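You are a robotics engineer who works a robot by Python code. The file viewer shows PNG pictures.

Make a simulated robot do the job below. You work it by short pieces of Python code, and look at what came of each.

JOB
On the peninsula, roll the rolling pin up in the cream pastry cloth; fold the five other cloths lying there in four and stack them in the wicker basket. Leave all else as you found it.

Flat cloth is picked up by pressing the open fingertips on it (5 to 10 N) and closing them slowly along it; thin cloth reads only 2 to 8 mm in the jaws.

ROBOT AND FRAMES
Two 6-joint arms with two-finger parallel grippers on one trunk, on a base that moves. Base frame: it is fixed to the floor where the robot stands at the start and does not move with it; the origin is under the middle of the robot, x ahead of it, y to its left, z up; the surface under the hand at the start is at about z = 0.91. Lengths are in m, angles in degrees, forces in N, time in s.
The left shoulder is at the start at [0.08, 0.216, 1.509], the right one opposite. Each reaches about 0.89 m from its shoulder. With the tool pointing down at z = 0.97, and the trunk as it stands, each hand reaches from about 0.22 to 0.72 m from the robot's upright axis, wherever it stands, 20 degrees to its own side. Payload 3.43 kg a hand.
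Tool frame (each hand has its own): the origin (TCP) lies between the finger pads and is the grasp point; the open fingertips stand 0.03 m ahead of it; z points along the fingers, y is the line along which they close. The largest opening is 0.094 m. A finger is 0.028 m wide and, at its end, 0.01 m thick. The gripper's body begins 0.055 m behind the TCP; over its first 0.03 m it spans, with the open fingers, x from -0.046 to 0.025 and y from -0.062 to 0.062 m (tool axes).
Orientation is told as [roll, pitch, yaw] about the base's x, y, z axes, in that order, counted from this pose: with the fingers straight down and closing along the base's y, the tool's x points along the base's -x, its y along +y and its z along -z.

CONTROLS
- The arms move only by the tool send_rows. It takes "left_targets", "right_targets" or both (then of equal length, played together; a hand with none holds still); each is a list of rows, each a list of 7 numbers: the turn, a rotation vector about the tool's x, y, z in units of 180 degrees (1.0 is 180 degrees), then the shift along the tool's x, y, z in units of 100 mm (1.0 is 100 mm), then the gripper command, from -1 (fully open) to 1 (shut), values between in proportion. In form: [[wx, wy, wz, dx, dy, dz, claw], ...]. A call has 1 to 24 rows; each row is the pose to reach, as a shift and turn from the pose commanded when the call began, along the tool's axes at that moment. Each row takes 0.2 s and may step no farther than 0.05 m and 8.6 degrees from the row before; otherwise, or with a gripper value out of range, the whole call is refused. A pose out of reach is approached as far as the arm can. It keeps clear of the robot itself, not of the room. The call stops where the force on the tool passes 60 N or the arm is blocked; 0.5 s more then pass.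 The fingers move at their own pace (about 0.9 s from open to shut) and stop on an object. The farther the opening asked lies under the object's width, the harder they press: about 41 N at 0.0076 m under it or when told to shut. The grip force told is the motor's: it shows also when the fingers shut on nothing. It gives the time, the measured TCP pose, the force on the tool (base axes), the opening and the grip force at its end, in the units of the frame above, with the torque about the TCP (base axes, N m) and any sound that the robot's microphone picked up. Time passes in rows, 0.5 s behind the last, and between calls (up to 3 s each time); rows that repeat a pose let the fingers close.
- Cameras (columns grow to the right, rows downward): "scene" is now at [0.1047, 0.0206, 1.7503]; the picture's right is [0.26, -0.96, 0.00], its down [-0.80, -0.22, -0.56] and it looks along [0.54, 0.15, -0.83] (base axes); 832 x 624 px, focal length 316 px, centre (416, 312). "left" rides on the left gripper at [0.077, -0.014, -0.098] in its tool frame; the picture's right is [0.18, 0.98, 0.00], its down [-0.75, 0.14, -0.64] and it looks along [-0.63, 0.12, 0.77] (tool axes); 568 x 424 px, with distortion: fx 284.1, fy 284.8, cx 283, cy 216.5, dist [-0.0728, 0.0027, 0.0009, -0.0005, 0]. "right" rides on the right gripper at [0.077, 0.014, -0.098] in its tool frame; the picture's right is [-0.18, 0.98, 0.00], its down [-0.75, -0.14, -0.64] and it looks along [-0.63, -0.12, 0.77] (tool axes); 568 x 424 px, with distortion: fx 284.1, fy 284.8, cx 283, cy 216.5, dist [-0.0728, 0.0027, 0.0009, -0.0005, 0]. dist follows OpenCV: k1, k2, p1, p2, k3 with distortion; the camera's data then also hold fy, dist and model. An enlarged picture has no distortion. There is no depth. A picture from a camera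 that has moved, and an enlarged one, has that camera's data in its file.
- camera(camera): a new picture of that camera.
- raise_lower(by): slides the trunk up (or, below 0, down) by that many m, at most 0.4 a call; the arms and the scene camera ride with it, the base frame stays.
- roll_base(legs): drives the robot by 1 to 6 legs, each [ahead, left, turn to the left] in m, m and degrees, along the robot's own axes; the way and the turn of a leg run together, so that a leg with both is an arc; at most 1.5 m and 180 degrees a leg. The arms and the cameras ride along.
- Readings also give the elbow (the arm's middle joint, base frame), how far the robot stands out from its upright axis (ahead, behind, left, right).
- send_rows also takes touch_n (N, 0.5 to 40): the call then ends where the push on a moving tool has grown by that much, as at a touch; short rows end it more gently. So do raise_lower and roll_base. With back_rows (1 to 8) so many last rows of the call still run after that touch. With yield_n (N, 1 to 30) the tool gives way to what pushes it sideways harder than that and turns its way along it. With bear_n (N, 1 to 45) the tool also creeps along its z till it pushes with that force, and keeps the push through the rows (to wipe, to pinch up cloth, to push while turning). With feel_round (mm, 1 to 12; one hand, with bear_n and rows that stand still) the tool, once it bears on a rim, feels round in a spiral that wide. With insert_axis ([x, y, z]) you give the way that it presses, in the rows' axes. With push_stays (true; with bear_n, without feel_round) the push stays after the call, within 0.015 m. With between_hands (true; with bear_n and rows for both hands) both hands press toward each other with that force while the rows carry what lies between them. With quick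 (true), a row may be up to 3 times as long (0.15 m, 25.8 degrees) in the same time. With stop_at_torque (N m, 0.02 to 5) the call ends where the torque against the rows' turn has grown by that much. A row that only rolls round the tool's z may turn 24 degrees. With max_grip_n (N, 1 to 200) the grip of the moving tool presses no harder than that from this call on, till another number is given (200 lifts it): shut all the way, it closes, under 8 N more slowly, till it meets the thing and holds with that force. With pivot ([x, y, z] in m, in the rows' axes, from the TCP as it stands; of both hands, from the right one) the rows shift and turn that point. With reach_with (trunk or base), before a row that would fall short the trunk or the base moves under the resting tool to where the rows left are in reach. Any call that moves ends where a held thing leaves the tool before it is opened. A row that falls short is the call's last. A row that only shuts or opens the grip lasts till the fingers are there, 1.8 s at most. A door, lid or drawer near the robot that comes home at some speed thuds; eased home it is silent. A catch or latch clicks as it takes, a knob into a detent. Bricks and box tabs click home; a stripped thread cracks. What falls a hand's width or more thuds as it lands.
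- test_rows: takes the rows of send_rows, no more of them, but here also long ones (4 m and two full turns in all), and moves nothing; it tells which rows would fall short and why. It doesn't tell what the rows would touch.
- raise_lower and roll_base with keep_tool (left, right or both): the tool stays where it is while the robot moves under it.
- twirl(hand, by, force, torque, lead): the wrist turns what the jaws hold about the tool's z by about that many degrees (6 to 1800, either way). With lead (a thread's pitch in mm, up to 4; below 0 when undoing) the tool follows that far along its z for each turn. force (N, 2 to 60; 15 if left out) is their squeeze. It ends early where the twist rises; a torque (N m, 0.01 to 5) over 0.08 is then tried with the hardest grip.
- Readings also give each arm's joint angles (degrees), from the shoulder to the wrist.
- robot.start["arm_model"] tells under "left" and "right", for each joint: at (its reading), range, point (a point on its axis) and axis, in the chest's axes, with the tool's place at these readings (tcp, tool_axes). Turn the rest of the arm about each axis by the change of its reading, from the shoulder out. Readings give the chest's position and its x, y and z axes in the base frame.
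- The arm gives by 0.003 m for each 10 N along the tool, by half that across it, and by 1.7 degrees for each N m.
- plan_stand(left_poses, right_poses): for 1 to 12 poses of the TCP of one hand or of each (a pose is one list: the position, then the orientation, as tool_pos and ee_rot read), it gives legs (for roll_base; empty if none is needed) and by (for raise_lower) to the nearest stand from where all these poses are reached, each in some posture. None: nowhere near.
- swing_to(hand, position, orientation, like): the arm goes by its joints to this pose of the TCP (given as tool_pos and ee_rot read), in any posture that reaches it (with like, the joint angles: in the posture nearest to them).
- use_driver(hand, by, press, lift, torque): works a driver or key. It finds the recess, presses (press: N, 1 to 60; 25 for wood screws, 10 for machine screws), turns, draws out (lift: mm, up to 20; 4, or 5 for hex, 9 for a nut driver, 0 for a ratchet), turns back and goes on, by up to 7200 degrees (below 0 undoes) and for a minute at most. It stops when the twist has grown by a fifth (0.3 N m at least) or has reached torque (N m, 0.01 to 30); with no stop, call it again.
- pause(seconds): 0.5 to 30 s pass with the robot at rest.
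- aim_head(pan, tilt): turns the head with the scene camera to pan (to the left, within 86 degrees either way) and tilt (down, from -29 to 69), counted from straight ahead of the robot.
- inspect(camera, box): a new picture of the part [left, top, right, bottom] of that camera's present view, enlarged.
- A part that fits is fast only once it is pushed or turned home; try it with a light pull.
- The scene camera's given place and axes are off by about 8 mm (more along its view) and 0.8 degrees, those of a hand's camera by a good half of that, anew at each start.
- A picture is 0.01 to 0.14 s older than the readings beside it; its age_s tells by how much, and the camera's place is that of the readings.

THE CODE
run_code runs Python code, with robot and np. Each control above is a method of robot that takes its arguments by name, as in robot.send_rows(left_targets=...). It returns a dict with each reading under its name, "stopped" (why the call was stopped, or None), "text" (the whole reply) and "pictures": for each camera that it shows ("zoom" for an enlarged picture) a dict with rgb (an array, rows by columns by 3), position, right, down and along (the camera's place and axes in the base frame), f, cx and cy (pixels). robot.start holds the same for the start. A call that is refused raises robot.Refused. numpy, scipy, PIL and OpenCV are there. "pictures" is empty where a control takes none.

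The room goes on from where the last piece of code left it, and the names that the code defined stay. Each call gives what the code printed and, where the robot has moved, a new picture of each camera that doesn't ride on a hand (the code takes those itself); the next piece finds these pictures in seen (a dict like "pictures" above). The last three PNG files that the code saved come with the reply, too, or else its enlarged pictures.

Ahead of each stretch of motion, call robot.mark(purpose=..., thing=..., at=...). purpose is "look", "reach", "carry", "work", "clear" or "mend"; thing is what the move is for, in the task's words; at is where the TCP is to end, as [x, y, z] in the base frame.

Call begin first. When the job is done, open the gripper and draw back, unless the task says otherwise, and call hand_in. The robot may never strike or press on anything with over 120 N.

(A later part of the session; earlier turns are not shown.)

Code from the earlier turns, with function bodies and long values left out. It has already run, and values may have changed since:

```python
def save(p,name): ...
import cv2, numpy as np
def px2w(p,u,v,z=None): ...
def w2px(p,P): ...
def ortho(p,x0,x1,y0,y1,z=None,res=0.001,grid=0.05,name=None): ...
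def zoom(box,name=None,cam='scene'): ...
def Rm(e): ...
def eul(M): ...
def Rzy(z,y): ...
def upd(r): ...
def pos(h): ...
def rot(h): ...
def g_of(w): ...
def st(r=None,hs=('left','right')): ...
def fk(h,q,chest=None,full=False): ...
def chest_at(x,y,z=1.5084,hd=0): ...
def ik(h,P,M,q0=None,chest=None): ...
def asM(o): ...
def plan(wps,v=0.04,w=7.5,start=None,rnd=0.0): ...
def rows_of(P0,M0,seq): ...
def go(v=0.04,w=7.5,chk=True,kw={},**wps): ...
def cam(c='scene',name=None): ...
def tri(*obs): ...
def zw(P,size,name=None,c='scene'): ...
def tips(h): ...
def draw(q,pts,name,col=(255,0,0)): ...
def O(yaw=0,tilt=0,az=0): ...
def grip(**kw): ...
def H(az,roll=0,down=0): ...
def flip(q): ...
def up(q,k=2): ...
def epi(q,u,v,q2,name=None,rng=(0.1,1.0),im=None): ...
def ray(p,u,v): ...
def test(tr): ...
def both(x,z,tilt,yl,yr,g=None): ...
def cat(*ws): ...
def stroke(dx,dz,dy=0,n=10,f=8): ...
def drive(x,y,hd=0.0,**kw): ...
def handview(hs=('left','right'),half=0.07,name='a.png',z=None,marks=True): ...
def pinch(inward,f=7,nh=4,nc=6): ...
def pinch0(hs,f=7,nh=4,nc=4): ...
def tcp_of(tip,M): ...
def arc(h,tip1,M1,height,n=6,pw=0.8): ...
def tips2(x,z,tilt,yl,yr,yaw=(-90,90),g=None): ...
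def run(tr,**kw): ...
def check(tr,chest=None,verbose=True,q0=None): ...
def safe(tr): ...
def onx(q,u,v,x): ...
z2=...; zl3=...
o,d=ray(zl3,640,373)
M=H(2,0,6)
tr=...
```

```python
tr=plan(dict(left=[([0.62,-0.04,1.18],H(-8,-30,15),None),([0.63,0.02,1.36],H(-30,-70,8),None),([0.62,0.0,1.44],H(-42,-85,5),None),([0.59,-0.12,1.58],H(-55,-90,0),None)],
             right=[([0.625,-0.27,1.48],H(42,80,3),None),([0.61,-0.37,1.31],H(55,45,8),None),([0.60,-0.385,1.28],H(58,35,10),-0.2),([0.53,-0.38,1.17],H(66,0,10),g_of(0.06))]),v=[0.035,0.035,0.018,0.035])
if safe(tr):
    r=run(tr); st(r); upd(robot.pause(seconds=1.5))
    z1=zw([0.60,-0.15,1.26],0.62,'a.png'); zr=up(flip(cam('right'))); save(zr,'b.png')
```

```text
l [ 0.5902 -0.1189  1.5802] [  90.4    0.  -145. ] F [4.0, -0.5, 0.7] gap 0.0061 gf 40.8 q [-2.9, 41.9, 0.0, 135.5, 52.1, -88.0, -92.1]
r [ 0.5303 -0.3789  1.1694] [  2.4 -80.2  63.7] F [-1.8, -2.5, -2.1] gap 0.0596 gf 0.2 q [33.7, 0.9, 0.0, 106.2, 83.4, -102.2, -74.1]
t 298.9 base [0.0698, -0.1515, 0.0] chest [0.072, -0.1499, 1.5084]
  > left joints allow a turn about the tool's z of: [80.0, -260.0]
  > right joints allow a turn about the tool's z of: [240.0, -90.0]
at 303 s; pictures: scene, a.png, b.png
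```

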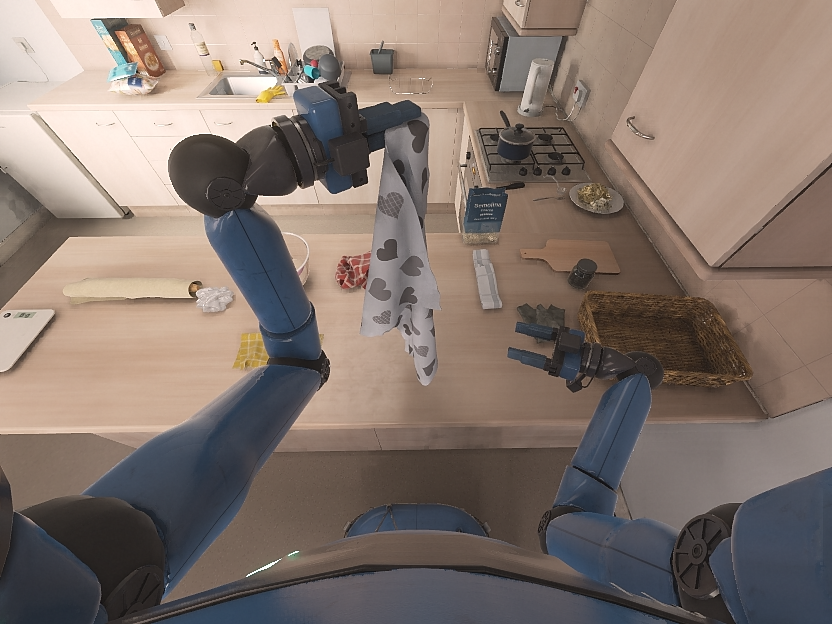

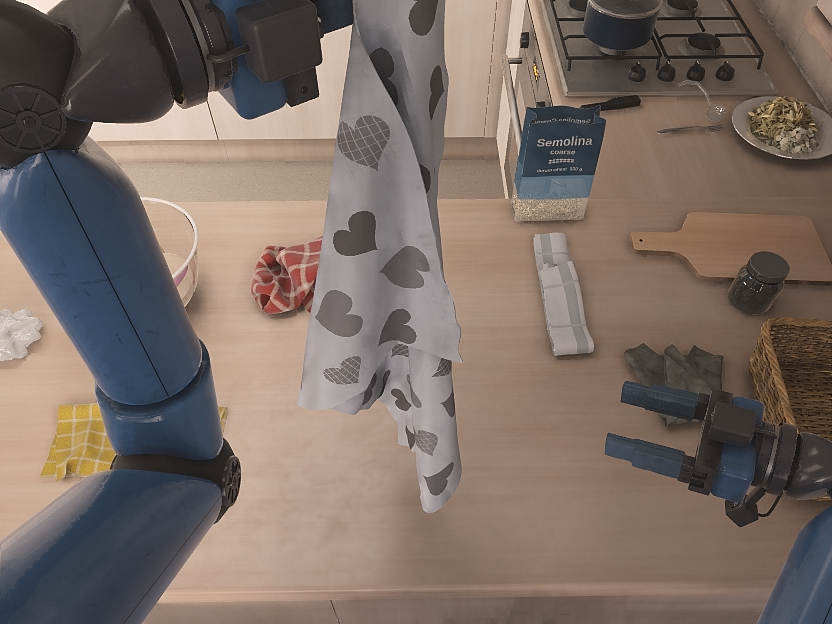

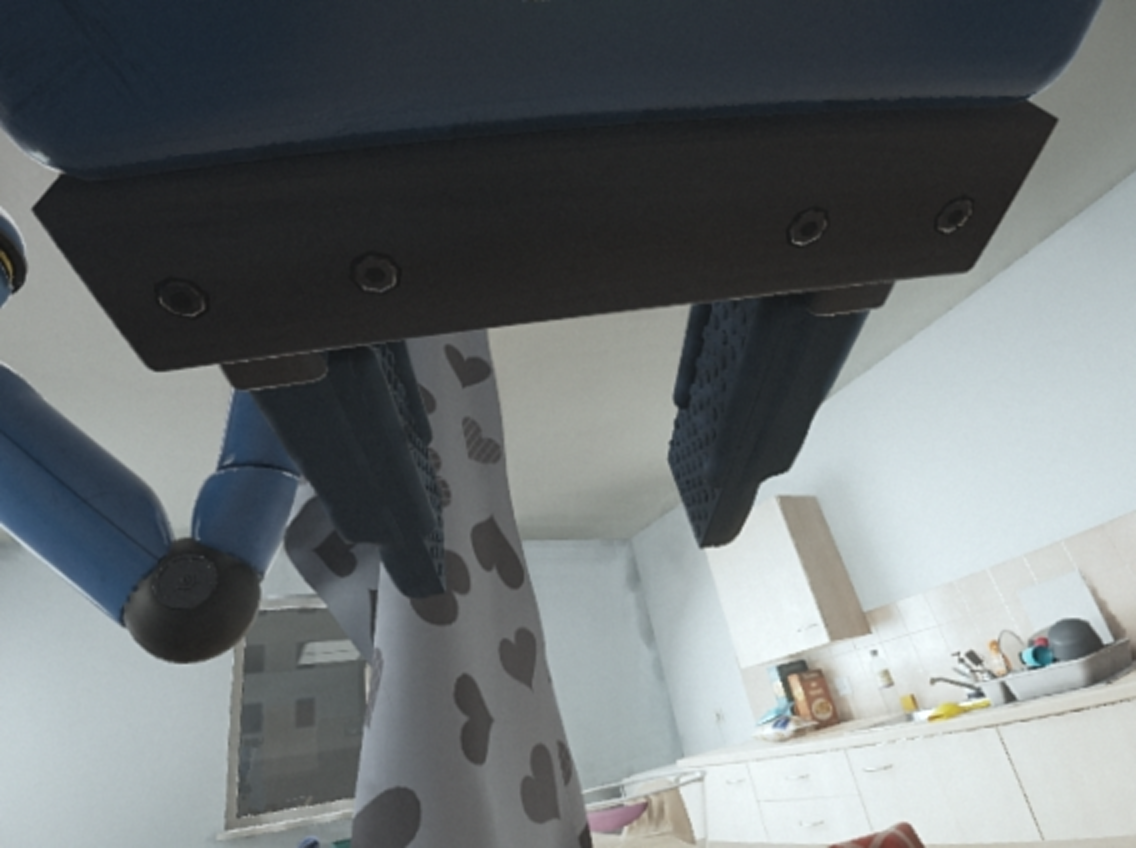

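```python
z2=zoom([350,275,480,395],'a.png')
zr2=up(flip(zoom([260,0,480,230],None,'right'))); save(zr2,'b.png')
```

```text
at 307 s; pictures: a.png, b.png
```

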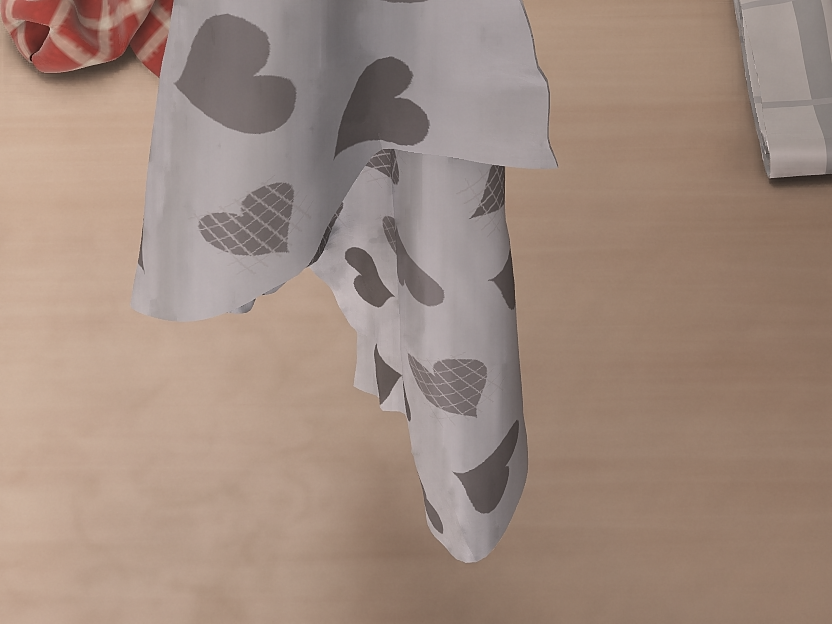

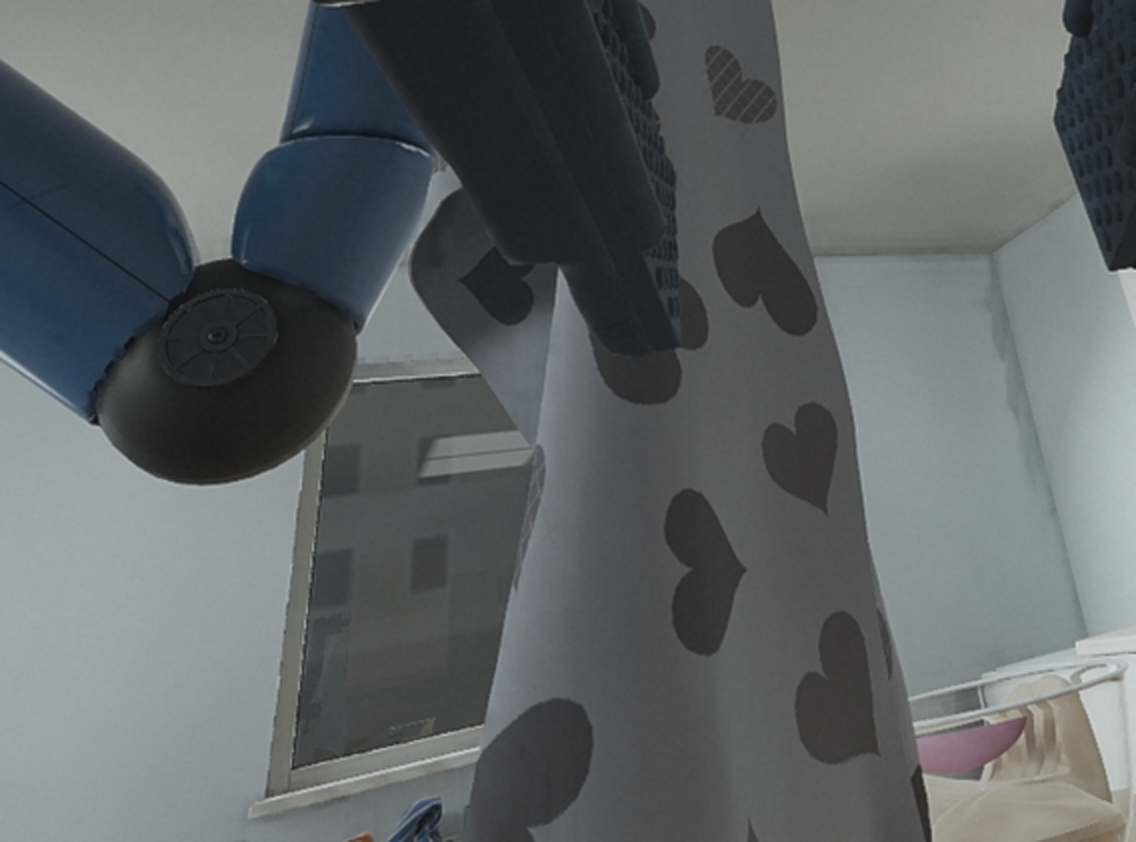

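```python
o,d=ray(z2,557,168); hold=pos('left')+rot('left')[:,2]*0.015
for t in np.arange(0.5,0.75,0.03): P=o+t*d; print(P.round(3),round(np.linalg.norm(P-hold),3), w2px(zr2,P).round())
```

```text
[ 0.48  -0.191  1.354] 0.261 [ 430. -128.]
[ 0.498 -0.193  1.331] 0.276 [485. -72.]
[ 0.516 -0.196  1.307] 0.292 [541. -13.]
[ 0.534 -0.198  1.283] 0.311 [600.  47.]
[ 0.552 -0.201  1.259] 0.332 [660. 109.]
[ 0.57  -0.203  1.235] 0.354 [723. 174.]
[ 0.588 -0.206  1.211] 0.376 [788. 240.]
[ 0.606 -0.208  1.187] 0.4 [855. 309.]
[ 0.624 -0.211  1.163] 0.425 [924. 381.]
at 307 s; pictures: none, as the robot has not moved
```

```python
robot.mark(purpose='reach',thing='hearts cloth',at=[0.54,-0.2,1.29])
tr=plan(dict(right=[([0.52,-0.285,1.275],H(76,0,0),g_of(0.045))]),v=0.03)
if safe(tr):
    r=run(tr); st(r,['right'])
    zr2=up(flip(zoom([130,20,430,245],None,'right'))); save(zr2,'b.png'); z2=zoom([385,255,505,345],'a.png')
```

```text
r [ 0.5197 -0.2844  1.2752] [-41.2 -89.9 117.1] F [-2.2, -4.1, -4.1] gap 0.0455 gf 0.1 q [20.3, 1.5, 0.0, 118.9, 93.1, -95.4, -59.6]
t 308.9 base [0.0698, -0.1515, 0.0] chest [0.072, -0.1495, 1.5084]
  > right joints allow a turn about the tool's z of: [230.0, -110.0]
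at 309 s; pictures: scene, b.png, a.png
```

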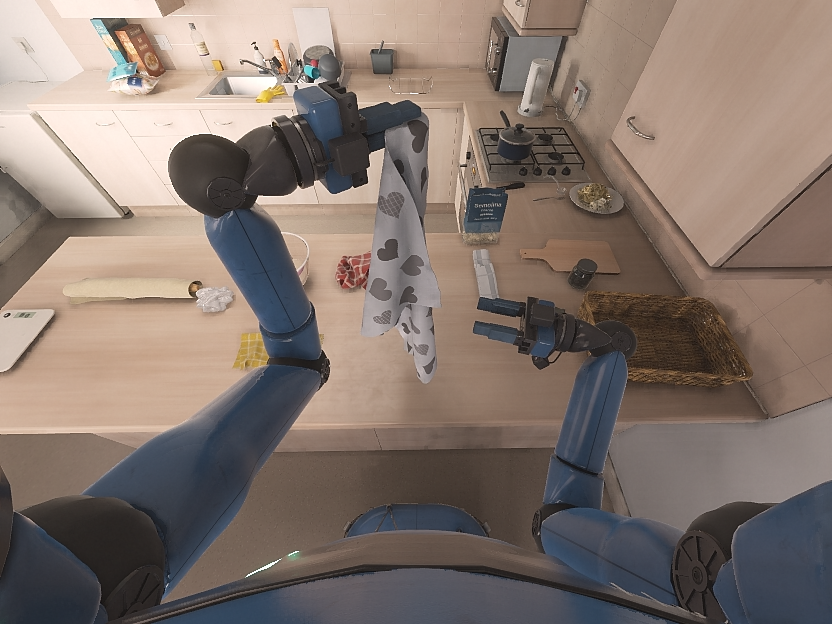

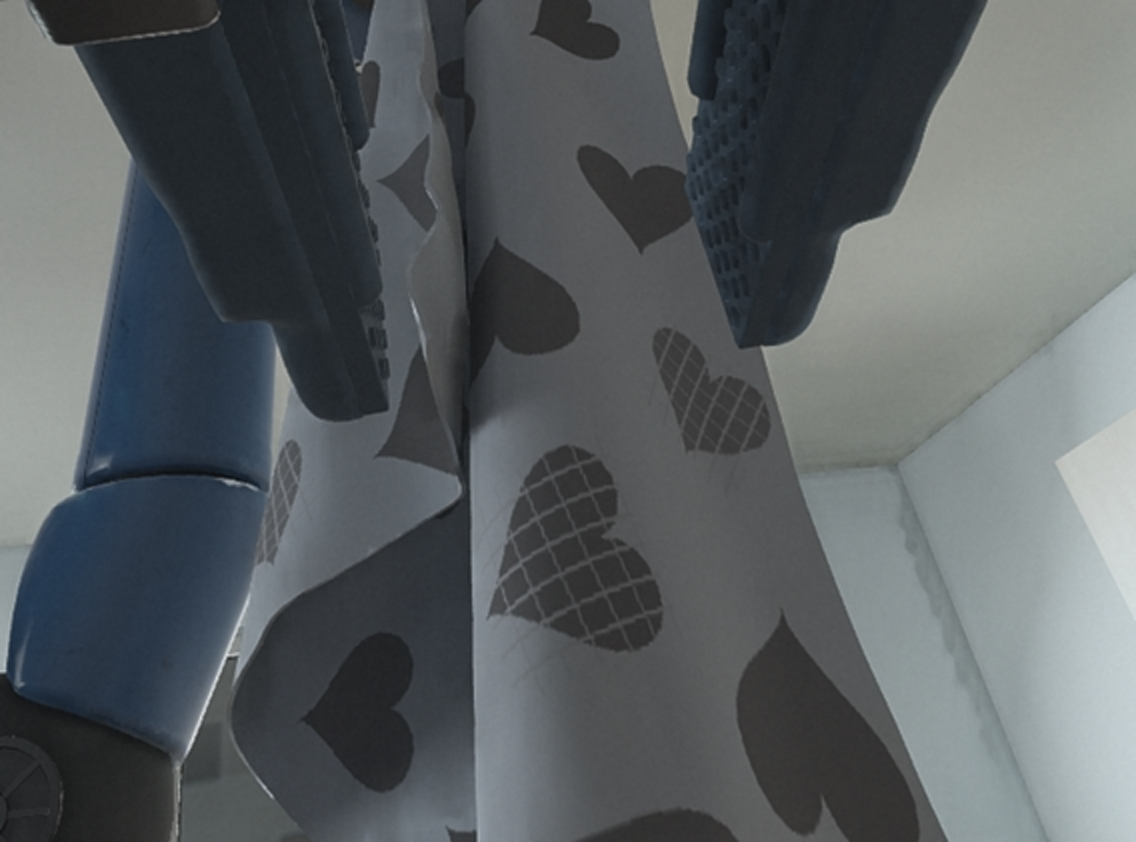

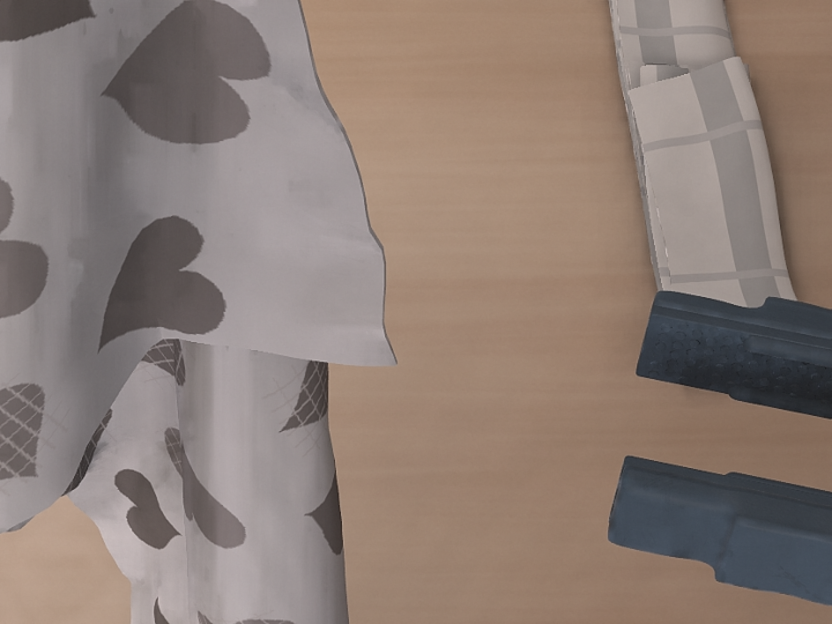

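```python
print(tri((z2,397,365),(zr2,423,345)), tri((z2,397,365),(zr2,460,485)))
print(tri((z2,385,255),(zr2,410,285)), tri((z2,100,352),(zr2,377,456)), tri((z2,170,338),(zr2,460,485)))
```

```text
(array([ 0.5214, -0.1954,  1.2943]), [0.003, 0.003]) (array([ 0.531 , -0.1951,  1.2708]), [0.0098, 0.0098])
(array([ 0.5276, -0.1869,  1.3205]), [0.0111, 0.0111]) (array([ 0.5207, -0.1191,  1.3021]), [0.002, 0.002]) (array([ 0.5375, -0.1366,  1.2863]), [0.0019, 0.0019])
at 309 s; pictures: none, as the robot has not moved
```

```python
C=np.array([0.5214,-0.1954,1.2943]); M=H(76,0,0)
T=C+M@[-0.012,0.004,0.0]
r=go(right=[(T-M[:,2]*0.05,M,g_of(0.028)),(T-M[:,2]*0.002,M,None)],v=0.02)
save(up(flip(zoom([130,20,430,245],None,'right'))),'a.png'); zoom([385,255,505,345],'b.png');
```

```text
at 311 s; pictures: scene, a.png, b.png
```

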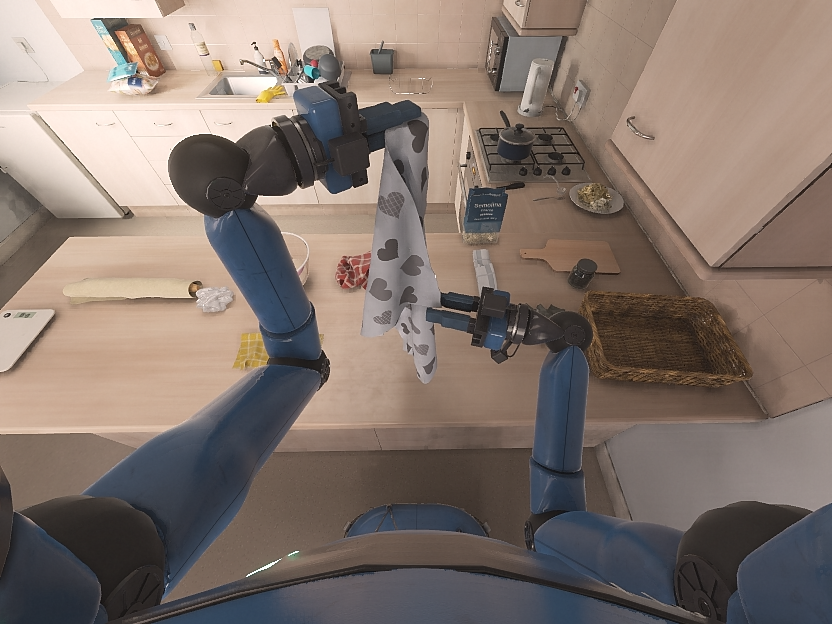

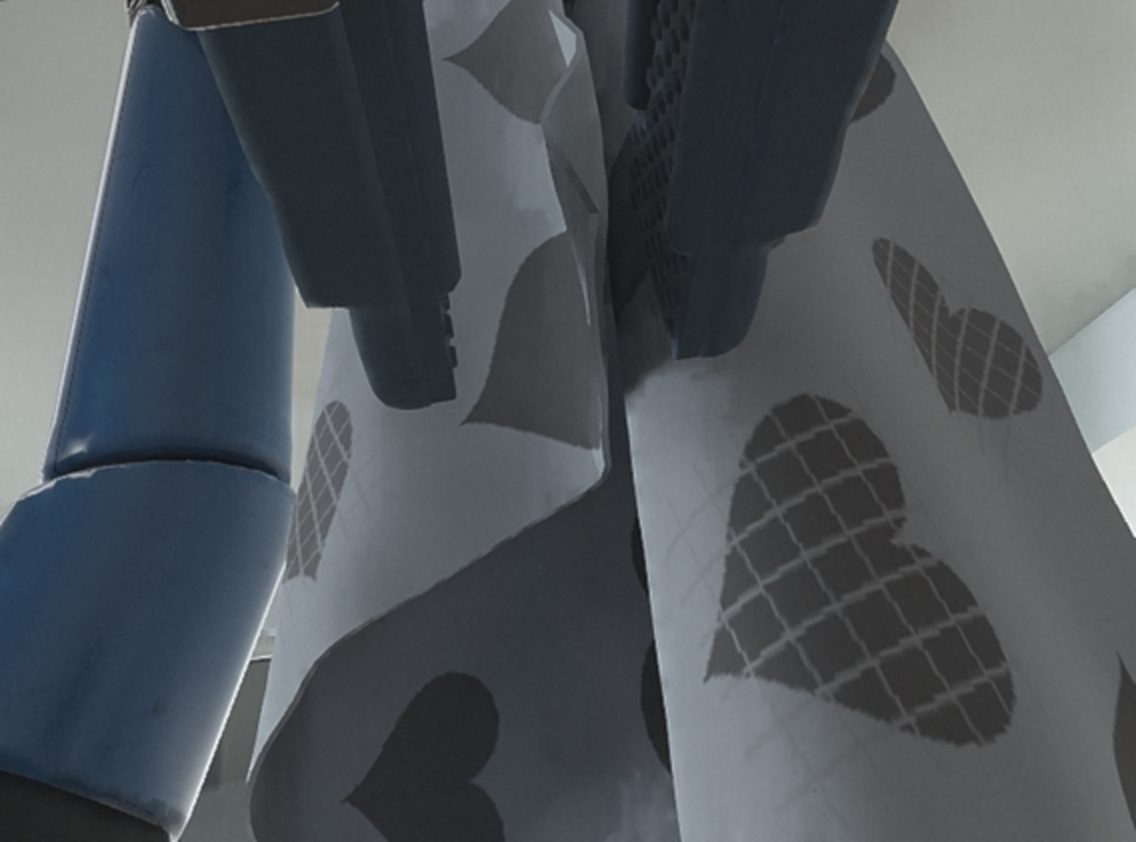

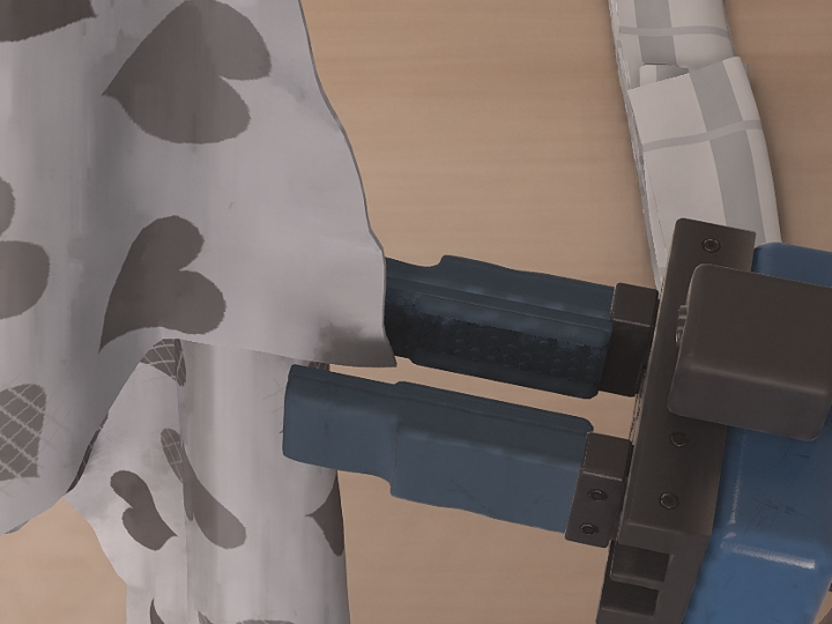

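```python
r=grip(right=1.0); st(r); print(np.linalg.norm(pos('left')-pos('right')))
robot.mark(purpose='work',thing='hearts cloth',at=[0.64,-0.29,1.48])
tr=plan(dict(left=[([0.615,-0.05,1.53],H(-32,-90,3),None),([0.64,-0.005,1.48],O(-90,85),None)],
             right=[([0.595,-0.265,1.39],H(42,48,3),None),([0.64,-0.292,1.48],O(90,85),None)]),v=0.025)
print([round(float(np.linalg.norm(a[0]-b[0])),3) for a,b in zip(tr['left'],tr['right'])])
if safe(tr):
    r=run(tr); st(r); upd(robot.pause(seconds=1.0))
    z1=zw([0.66,-0.15,1.22],0.6,'a.png')
```

```text
l [ 0.5894 -0.1189  1.5798] [  90.4    0.1 -145. ] F [4.4, -1.3, 0.3] gap 0.0061 gf 40.7 q [-2.9, 41.8, 0.0, 135.7, 52.1, -88.0, -92.1]
r [ 0.5169 -0.1966  1.3059] [ -3.3 -89.9  79.7] F [-2.1, -4.3, -2.9] gap 0.0018 gf 40.8 q [5.4, 0.7, 0.0, 125.9, 85.0, -83.5, -53.1]
t 312.0 base [0.0698, -0.1515, 0.0] chest [0.0719, -0.1501, 1.5084]
  > left_mean force: [4.51, -1.39, 0.37]
  > right_mean force: [-2.12, -3.95, -2.88]
  > right joints allow a turn about the tool's z of: [220.0, -120.0]
0.29379372015072075
[0.282, 0.272, 0.264, 0.258, 0.254, 0.253, 0.254, 0.257, 0.256, 0.256, 0.258, 0.261, 0.265, 0.271, 0.279, 0.287]
l [ 0.6397 -0.0045  1.4809] [ 84.9   0.3 -90.1] F [3.9, -3.0, 1.7] gap 0.0061 gf 41.1 q [-13.8, 25.4, 0.0, 142.5, -13.9, -83.3, -87.4]
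r [ 0.6389 -0.2918  1.48  ] [-84.9  -0.1  89.8] F [-1.2, -6.3, -3.3] gap 0.0018 gf 41.4 q [-14.8, 25.2, 0.0, 142.3, -15.0, -83.1, -86.7]
t 317.3 base [0.0698, -0.1515, 0.0] chest [0.072, -0.1499, 1.5084]
  > left joints allow a turn about the tool's z of: [80.0, -260.0]
  > right joints allow a turn about the tool's z of: [260.0, -80.0]
at 320 s; pictures: scene, a.png
```

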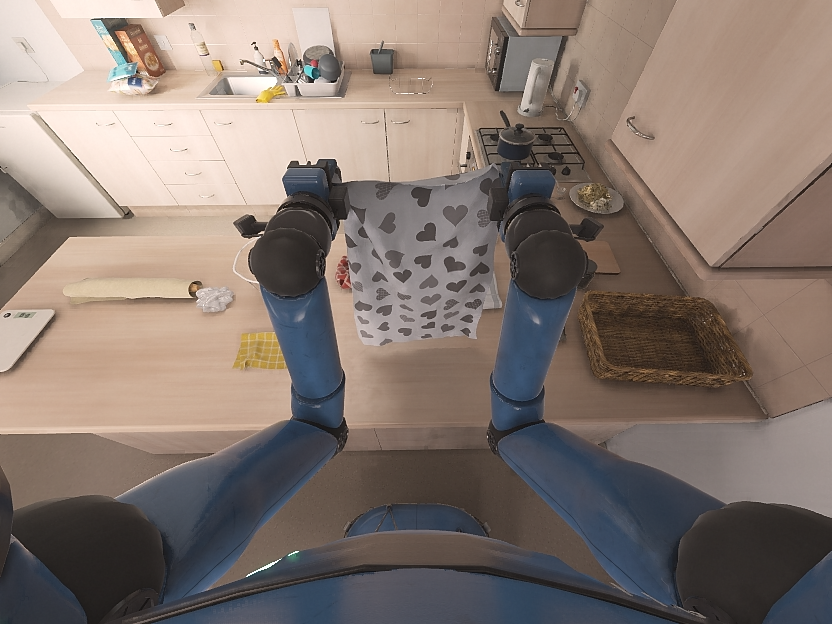

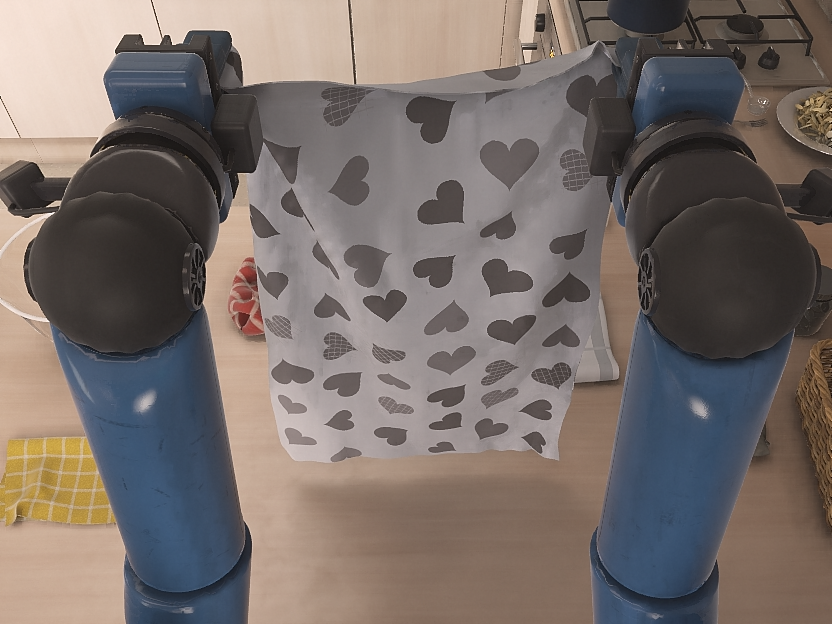

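```python
for uv in [(295,460),(430,453),(559,460),(400,85)]: print(uv,onx(z1,*uv,0.665))
```

```text
(295, 460) [0.665  0.0063 0.9345]
(430, 453) [ 0.665  -0.1658  0.9519]
(559, 460) [ 0.665  -0.3306  0.9349]
(400, 85) [ 0.665  -0.1375  1.4548]
at 320 s; pictures: none, as the robot has not moved
```

```python
def tips3(x,z,tilt,az,yl,yr,g=None):
    Ml,Mr=H(-az,-90,90-tilt),H(az,90,90-tilt)
    return dict(left=(tcp_of([x,yl,z],Ml),Ml,g),right=(tcp_of([x,yr,z],Mr),Mr,g))
robot.mark(purpose='work',thing='hearts cloth',at=[0.77,-0.295,1.18])
yl,yr=-0.003,-0.295
tr=plan(cat(tips3(0.60,1.485,90,35,yl-0.004,yr+0.004),tips3(0.535,1.465,90,56,yl-0.006,yr+0.006),tips3(0.57,1.40,88,46,yl-0.005,yr+0.005),tips3(0.69,1.26,68,15,yl,yr),tips3(0.775,1.175,48,0,yl,yr),tips3(0.805,1.16,42,0,yl,yr)),v=0.022)
if safe(tr):
    r=run(tr); st(r)
    z=zw([0.65,-0.15,0.91],0.42,'a.png'); ortho(z,0.45,0.85,-0.40,0.10,res=0.0006,name='c.png')
```

```text
check left 28 rows err 0.0078 jump 14 elbow z 1.15 end q [ -8.  29.   0.  91.  -5. -78. -83.] (2, array([  3.,  22.,   0., 147.,  26., -82., -95.]))
check right 28 rows err 0.0081 jump 14 elbow z 1.15 end q [ -8.  29.   0.  91.  -6. -78. -83.] (2, array([  3.,  22.,   0., 147.,  25., -82., -94.]))
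at 320 s; pictures: none, as the robot has not moved
```

```python
tr=plan(cat(tips3(0.645,1.485,90,28,yl-0.004,yr+0.004),tips3(0.545,1.465,90,57,yl-0.006,yr+0.006),tips3(0.58,1.40,88,48,yl-0.005,yr+0.005),tips3(0.70,1.26,68,15,yl,yr),tips3(0.775,1.175,48,0,yl,yr),tips3(0.805,1.16,42,0,yl,yr)),v=0.022)
if safe(tr):
    r=run(tr); st(r)
    z=zw([0.65,-0.15,0.91],0.42,'a.png'); ortho(z,0.45,0.85,-0.40,0.10,res=0.0006,name='c.png')
```

```text
l [ 0.7841 -0.0043  1.1826] [ 41.8  -0.1 -90. ] F [1.2, -1.1, -0.2] gap 0.0061 gf 41.7 q [-8.0, 28.8, 0.0, 91.4, -5.4, -78.6, -82.9]
r [ 0.7866 -0.2956  1.183 ] [-42.3   0.2  90.1] F [-0.3, -3.4, -1.8] gap 0.0018 gf 40.8 q [-8.1, 28.9, 0.0, 90.9, -5.6, -77.8, -83.0]
t 328.4 base [0.0699, -0.1515, 0.0] chest [0.0723, -0.1501, 1.5084]
  > left joints allow a turn about the tool's z of: [90.0, -250.0]
  > right joints allow a turn about the tool's z of: [250.0, -90.0]
at 330 s; pictures: scene, a.png, c.png
```

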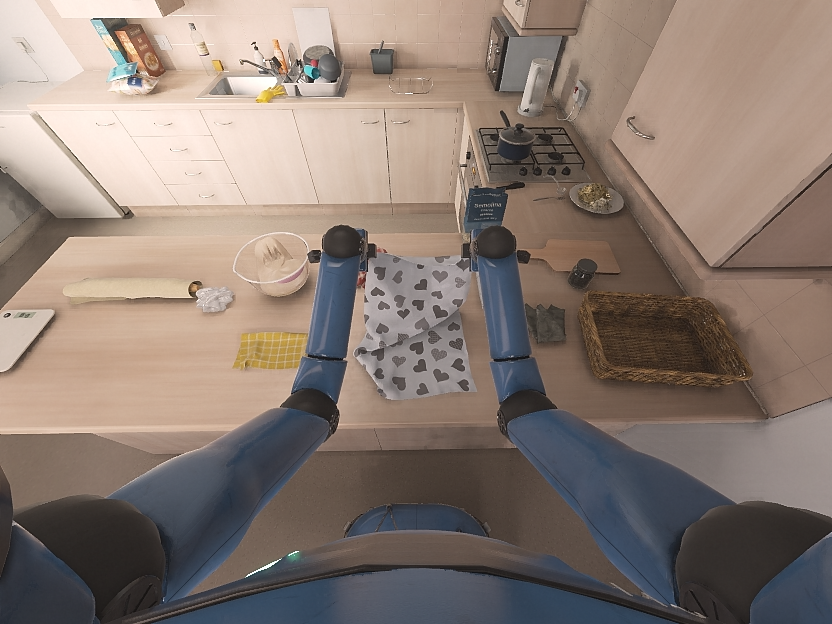

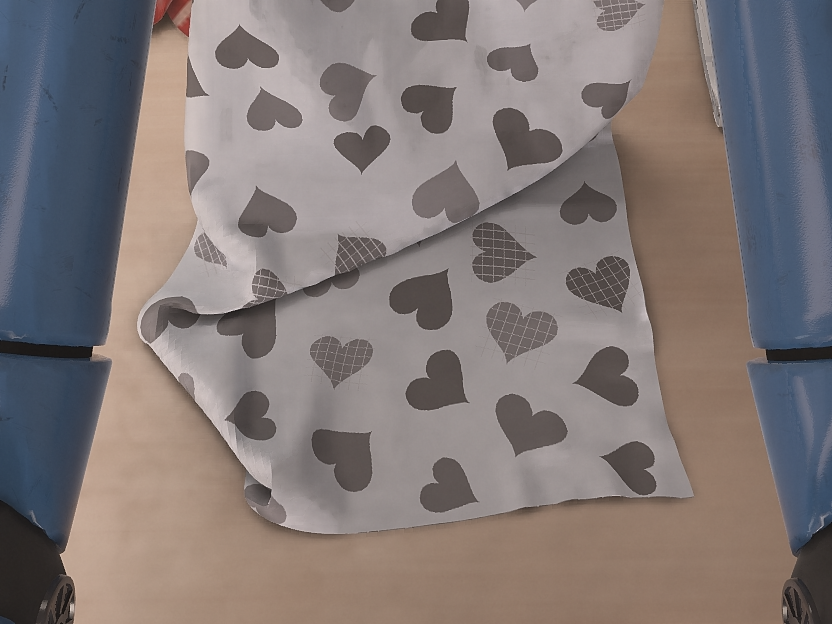

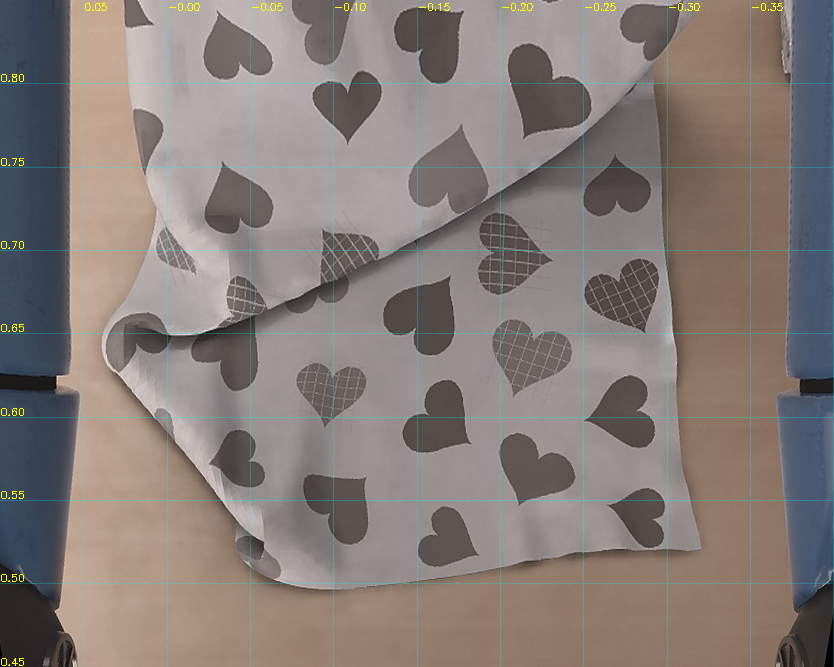

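```python
robot.mark(purpose='mend',thing='hearts cloth',at=[0.52,-0.27,1.51])
tr=plan(cat(tips3(0.74,1.30,65,8,yl,yr),tips3(0.66,1.45,86,30,yl-0.003,yr+0.003),tips3(0.60,1.505,90,45,yl-0.003,yr+0.003),tips3(0.54,1.505,90,60,yl-0.003,yr+0.003)),v=[0.035,0.03,0.02,0.012])
if safe(tr):
    r=run(tr); st(r); upd(robot.pause(seconds=1.0))
    z1=zw([0.56,-0.15,1.2],0.6,'a.png'); cam('left','b.png'); cam('right','c.png')
```

```text
l [0.5231 0.0158 1.5052] [  90.1   -0.1 -149.9] F [6.2, -17.1, 1.5] gap 0.0061 gf 41.1 q [25.5, 26.7, 0.0, 141.5, 85.4, -88.9, -101.7]
r [ 0.5235 -0.3134  1.5065] [-90.1   0.  150.3] F [-2.8, 11.0, -2.1] gap 0.0018 gf 40.5 q [24.9, 27.1, 0.0, 141.3, 85.3, -89.0, -101.6]
t 335.7 base [0.0698, -0.1515, 0.0] chest [0.0717, -0.15, 1.5084]
  > left joints allow a turn about the tool's z of: [70.0, -270.0]
  > right joints allow a turn about the tool's z of: [270.0, -70.0]
at 340 s; pictures: scene, a.png, b.png, c.png
```

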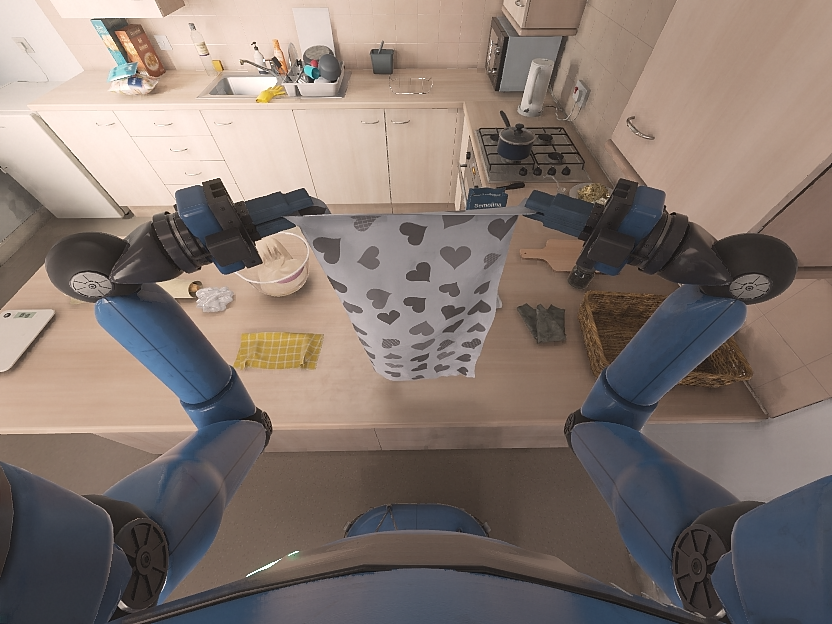

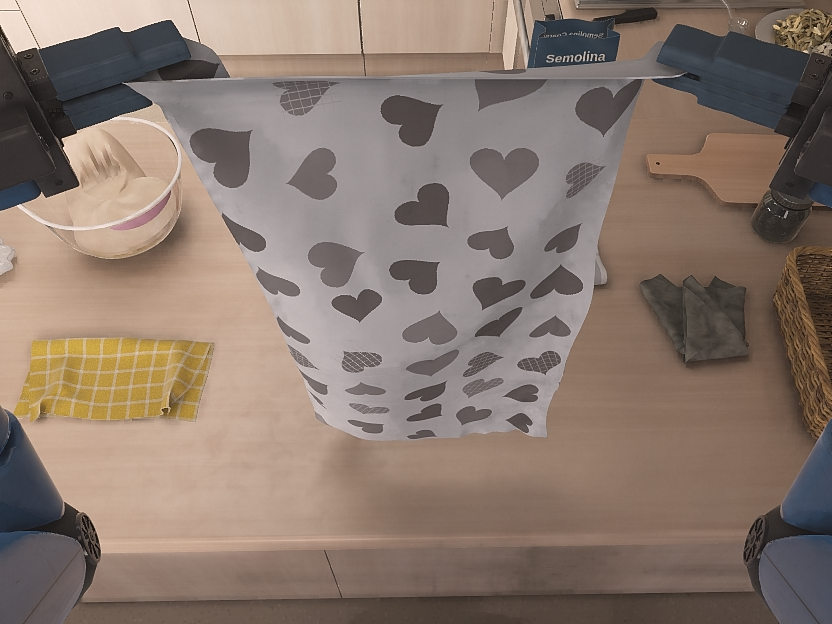

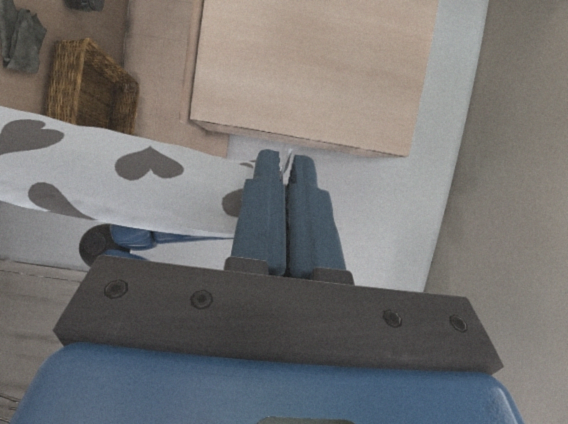

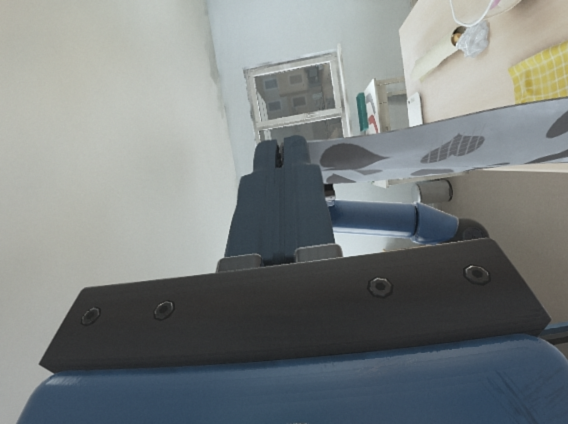

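```python
robot.mark(purpose='work',thing='hearts cloth',at=[0.82,-0.295,1.50])
tr=plan(cat(tips3(0.62,1.505,90,42,yl-0.008,yr+0.008),tips3(0.74,1.505,86,12,yl-0.003,yr+0.003),tips3(0.845,1.495,82,0,yl,yr)),v=[0.022,0.022,0.015])
if safe(tr):
    r=run(tr); st(r); upd(robot.pause(seconds=1.0))
    z1=zw([0.85,-0.15,1.2],0.62,'a.png')
    p=cam()
```

```text
l [0.8169 0.001  1.4978] [ 82.1  -0.1 -90.1] F [4.1, -4.5, 2.3] gap 0.0061 gf 41.0 q [-7.9, 43.2, 0.0, 106.8, -8.3, -68.2, -85.7]
r [ 0.8178 -0.3016  1.498 ] [-81.8   0.   89.6] F [-0.5, -6.0, -1.7] gap 0.0018 gf 41.6 q [-8.1, 43.5, 0.0, 106.5, -8.9, -68.5, -85.5]
t 343.6 base [0.0699, -0.1515, 0.0] chest [0.0724, -0.1499, 1.5084]
  > left joints allow a turn about the tool's z of: [80.0, -250.0]
  > right joints allow a turn about the tool's z of: [250.0, -80.0]
at 347 s; pictures: scene, a.png
```

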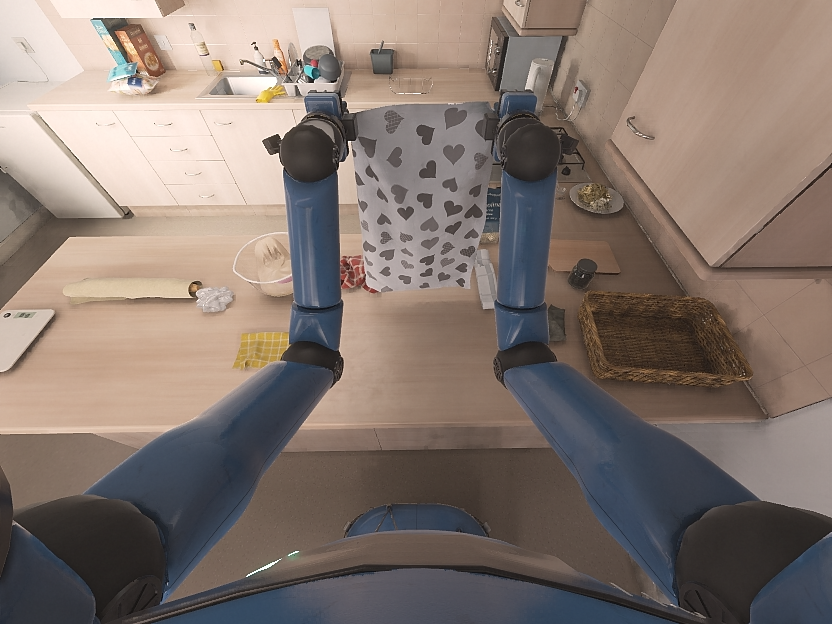

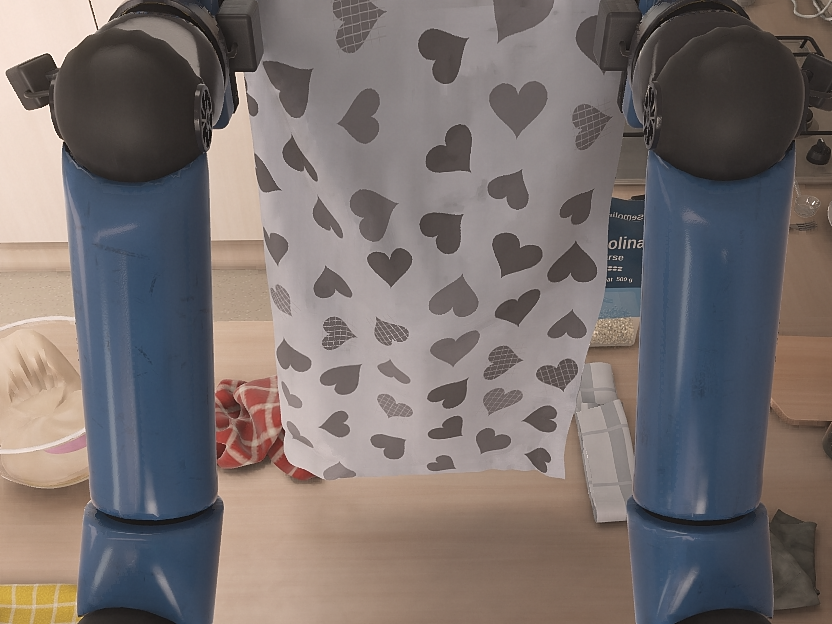

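```python
robot.mark(purpose='work',thing='hearts cloth',at=[0.48,-0.297,1.17])
yl,yr=-0.003,-0.297
tr=plan(cat(tips3(0.80,1.45,80,0,yl,yr),tips3(0.63,1.26,68,0,yl,yr),tips3(0.545,1.18,58,0,yl,yr),tips3(0.50,1.145,55,0,yl,yr)),v=0.02)
if safe(tr):
    r=run(tr); st(r)
    z=zw([0.68,-0.15,0.91],0.42,'a.png'); ortho(z,0.5,0.9,-0.40,0.10,res=0.0006,name='c.png'); cam('left','b.png')
```

```text
l [ 0.4738 -0.0022  1.1643] [ 54.7  -0.1 -90.1] F [2.3, -1.7, 0.6] gap 0.0059 gf 41.4 q [-23.5, -26.7, 0.0, 144.4, -20.7, -66.7, -67.3]
r [ 0.4762 -0.2962  1.1613] [-55.1   0.   89.7] F [-1.1, -4.1, -1.0] gap 0.0018 gf 41.2 q [-24.3, -26.5, 0.0, 143.5, -21.9, -66.0, -66.1]
t 355.3 base [0.0698, -0.1515, 0.0] chest [0.072, -0.1501, 1.5084]
  > left joints allow a turn about the tool's z of: [100.0, -240.0]
  > right joints allow a turn about the tool's z of: [230.0, -100.0]
at 358 s; pictures: scene, a.png, c.png, b.png
```

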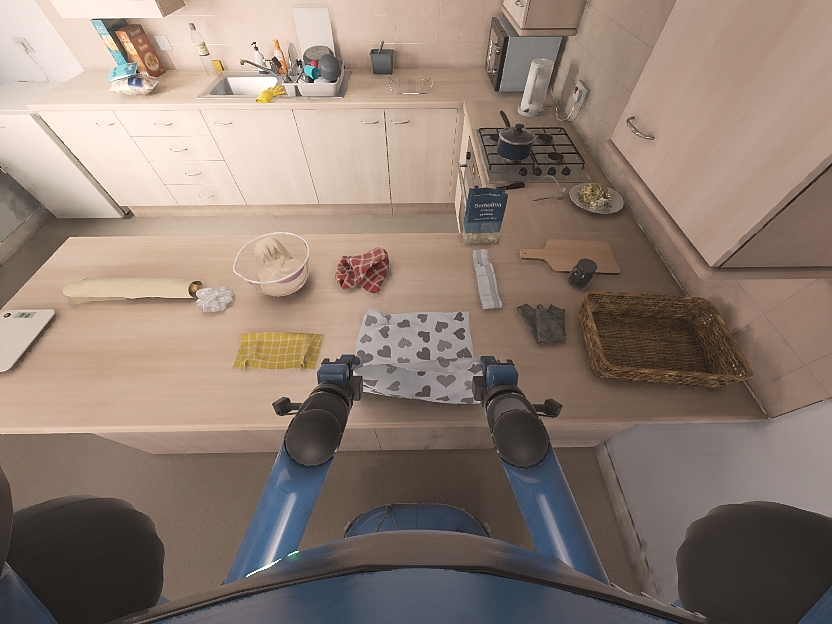

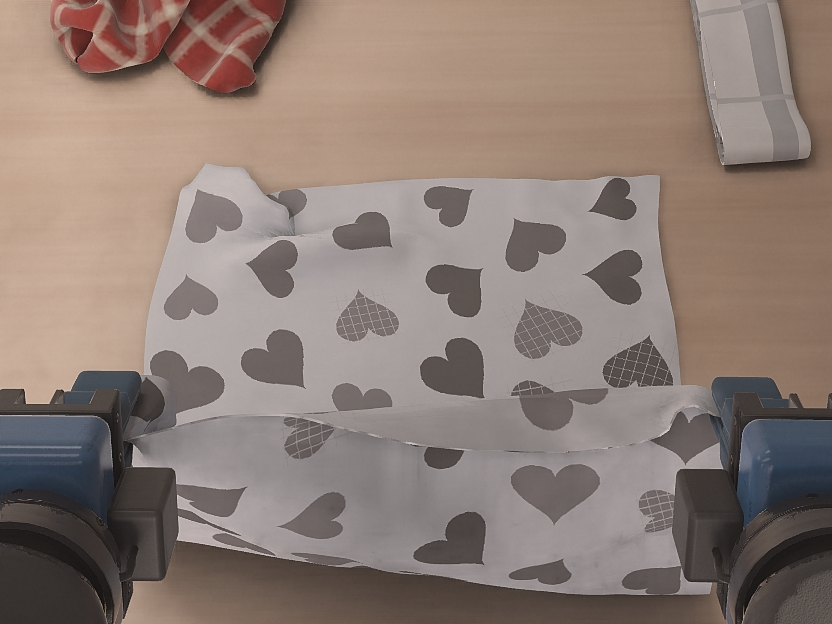

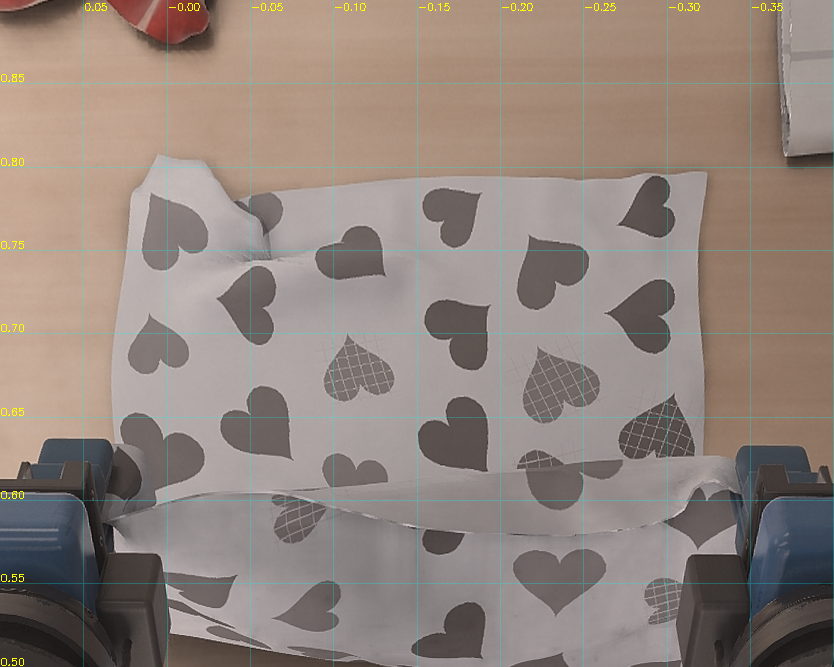

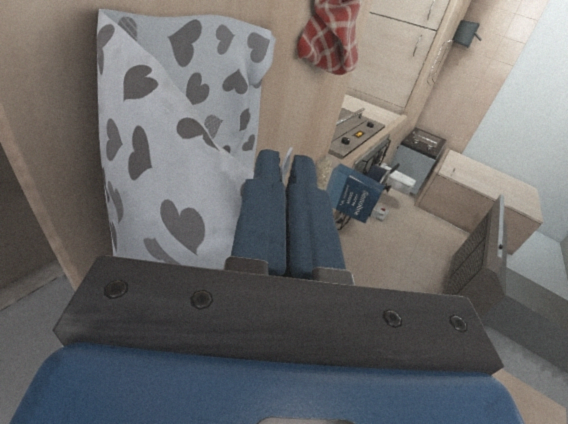

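```python
z=zw([0.77,-0.02,0.91],0.13,'a.png'); save(up(zoom([200,0,320,90],None,'left')),'b.png'); save(up(cam('right')),'c.png')
```

```text
at 361 s; pictures: a.png, b.png, c.png
```

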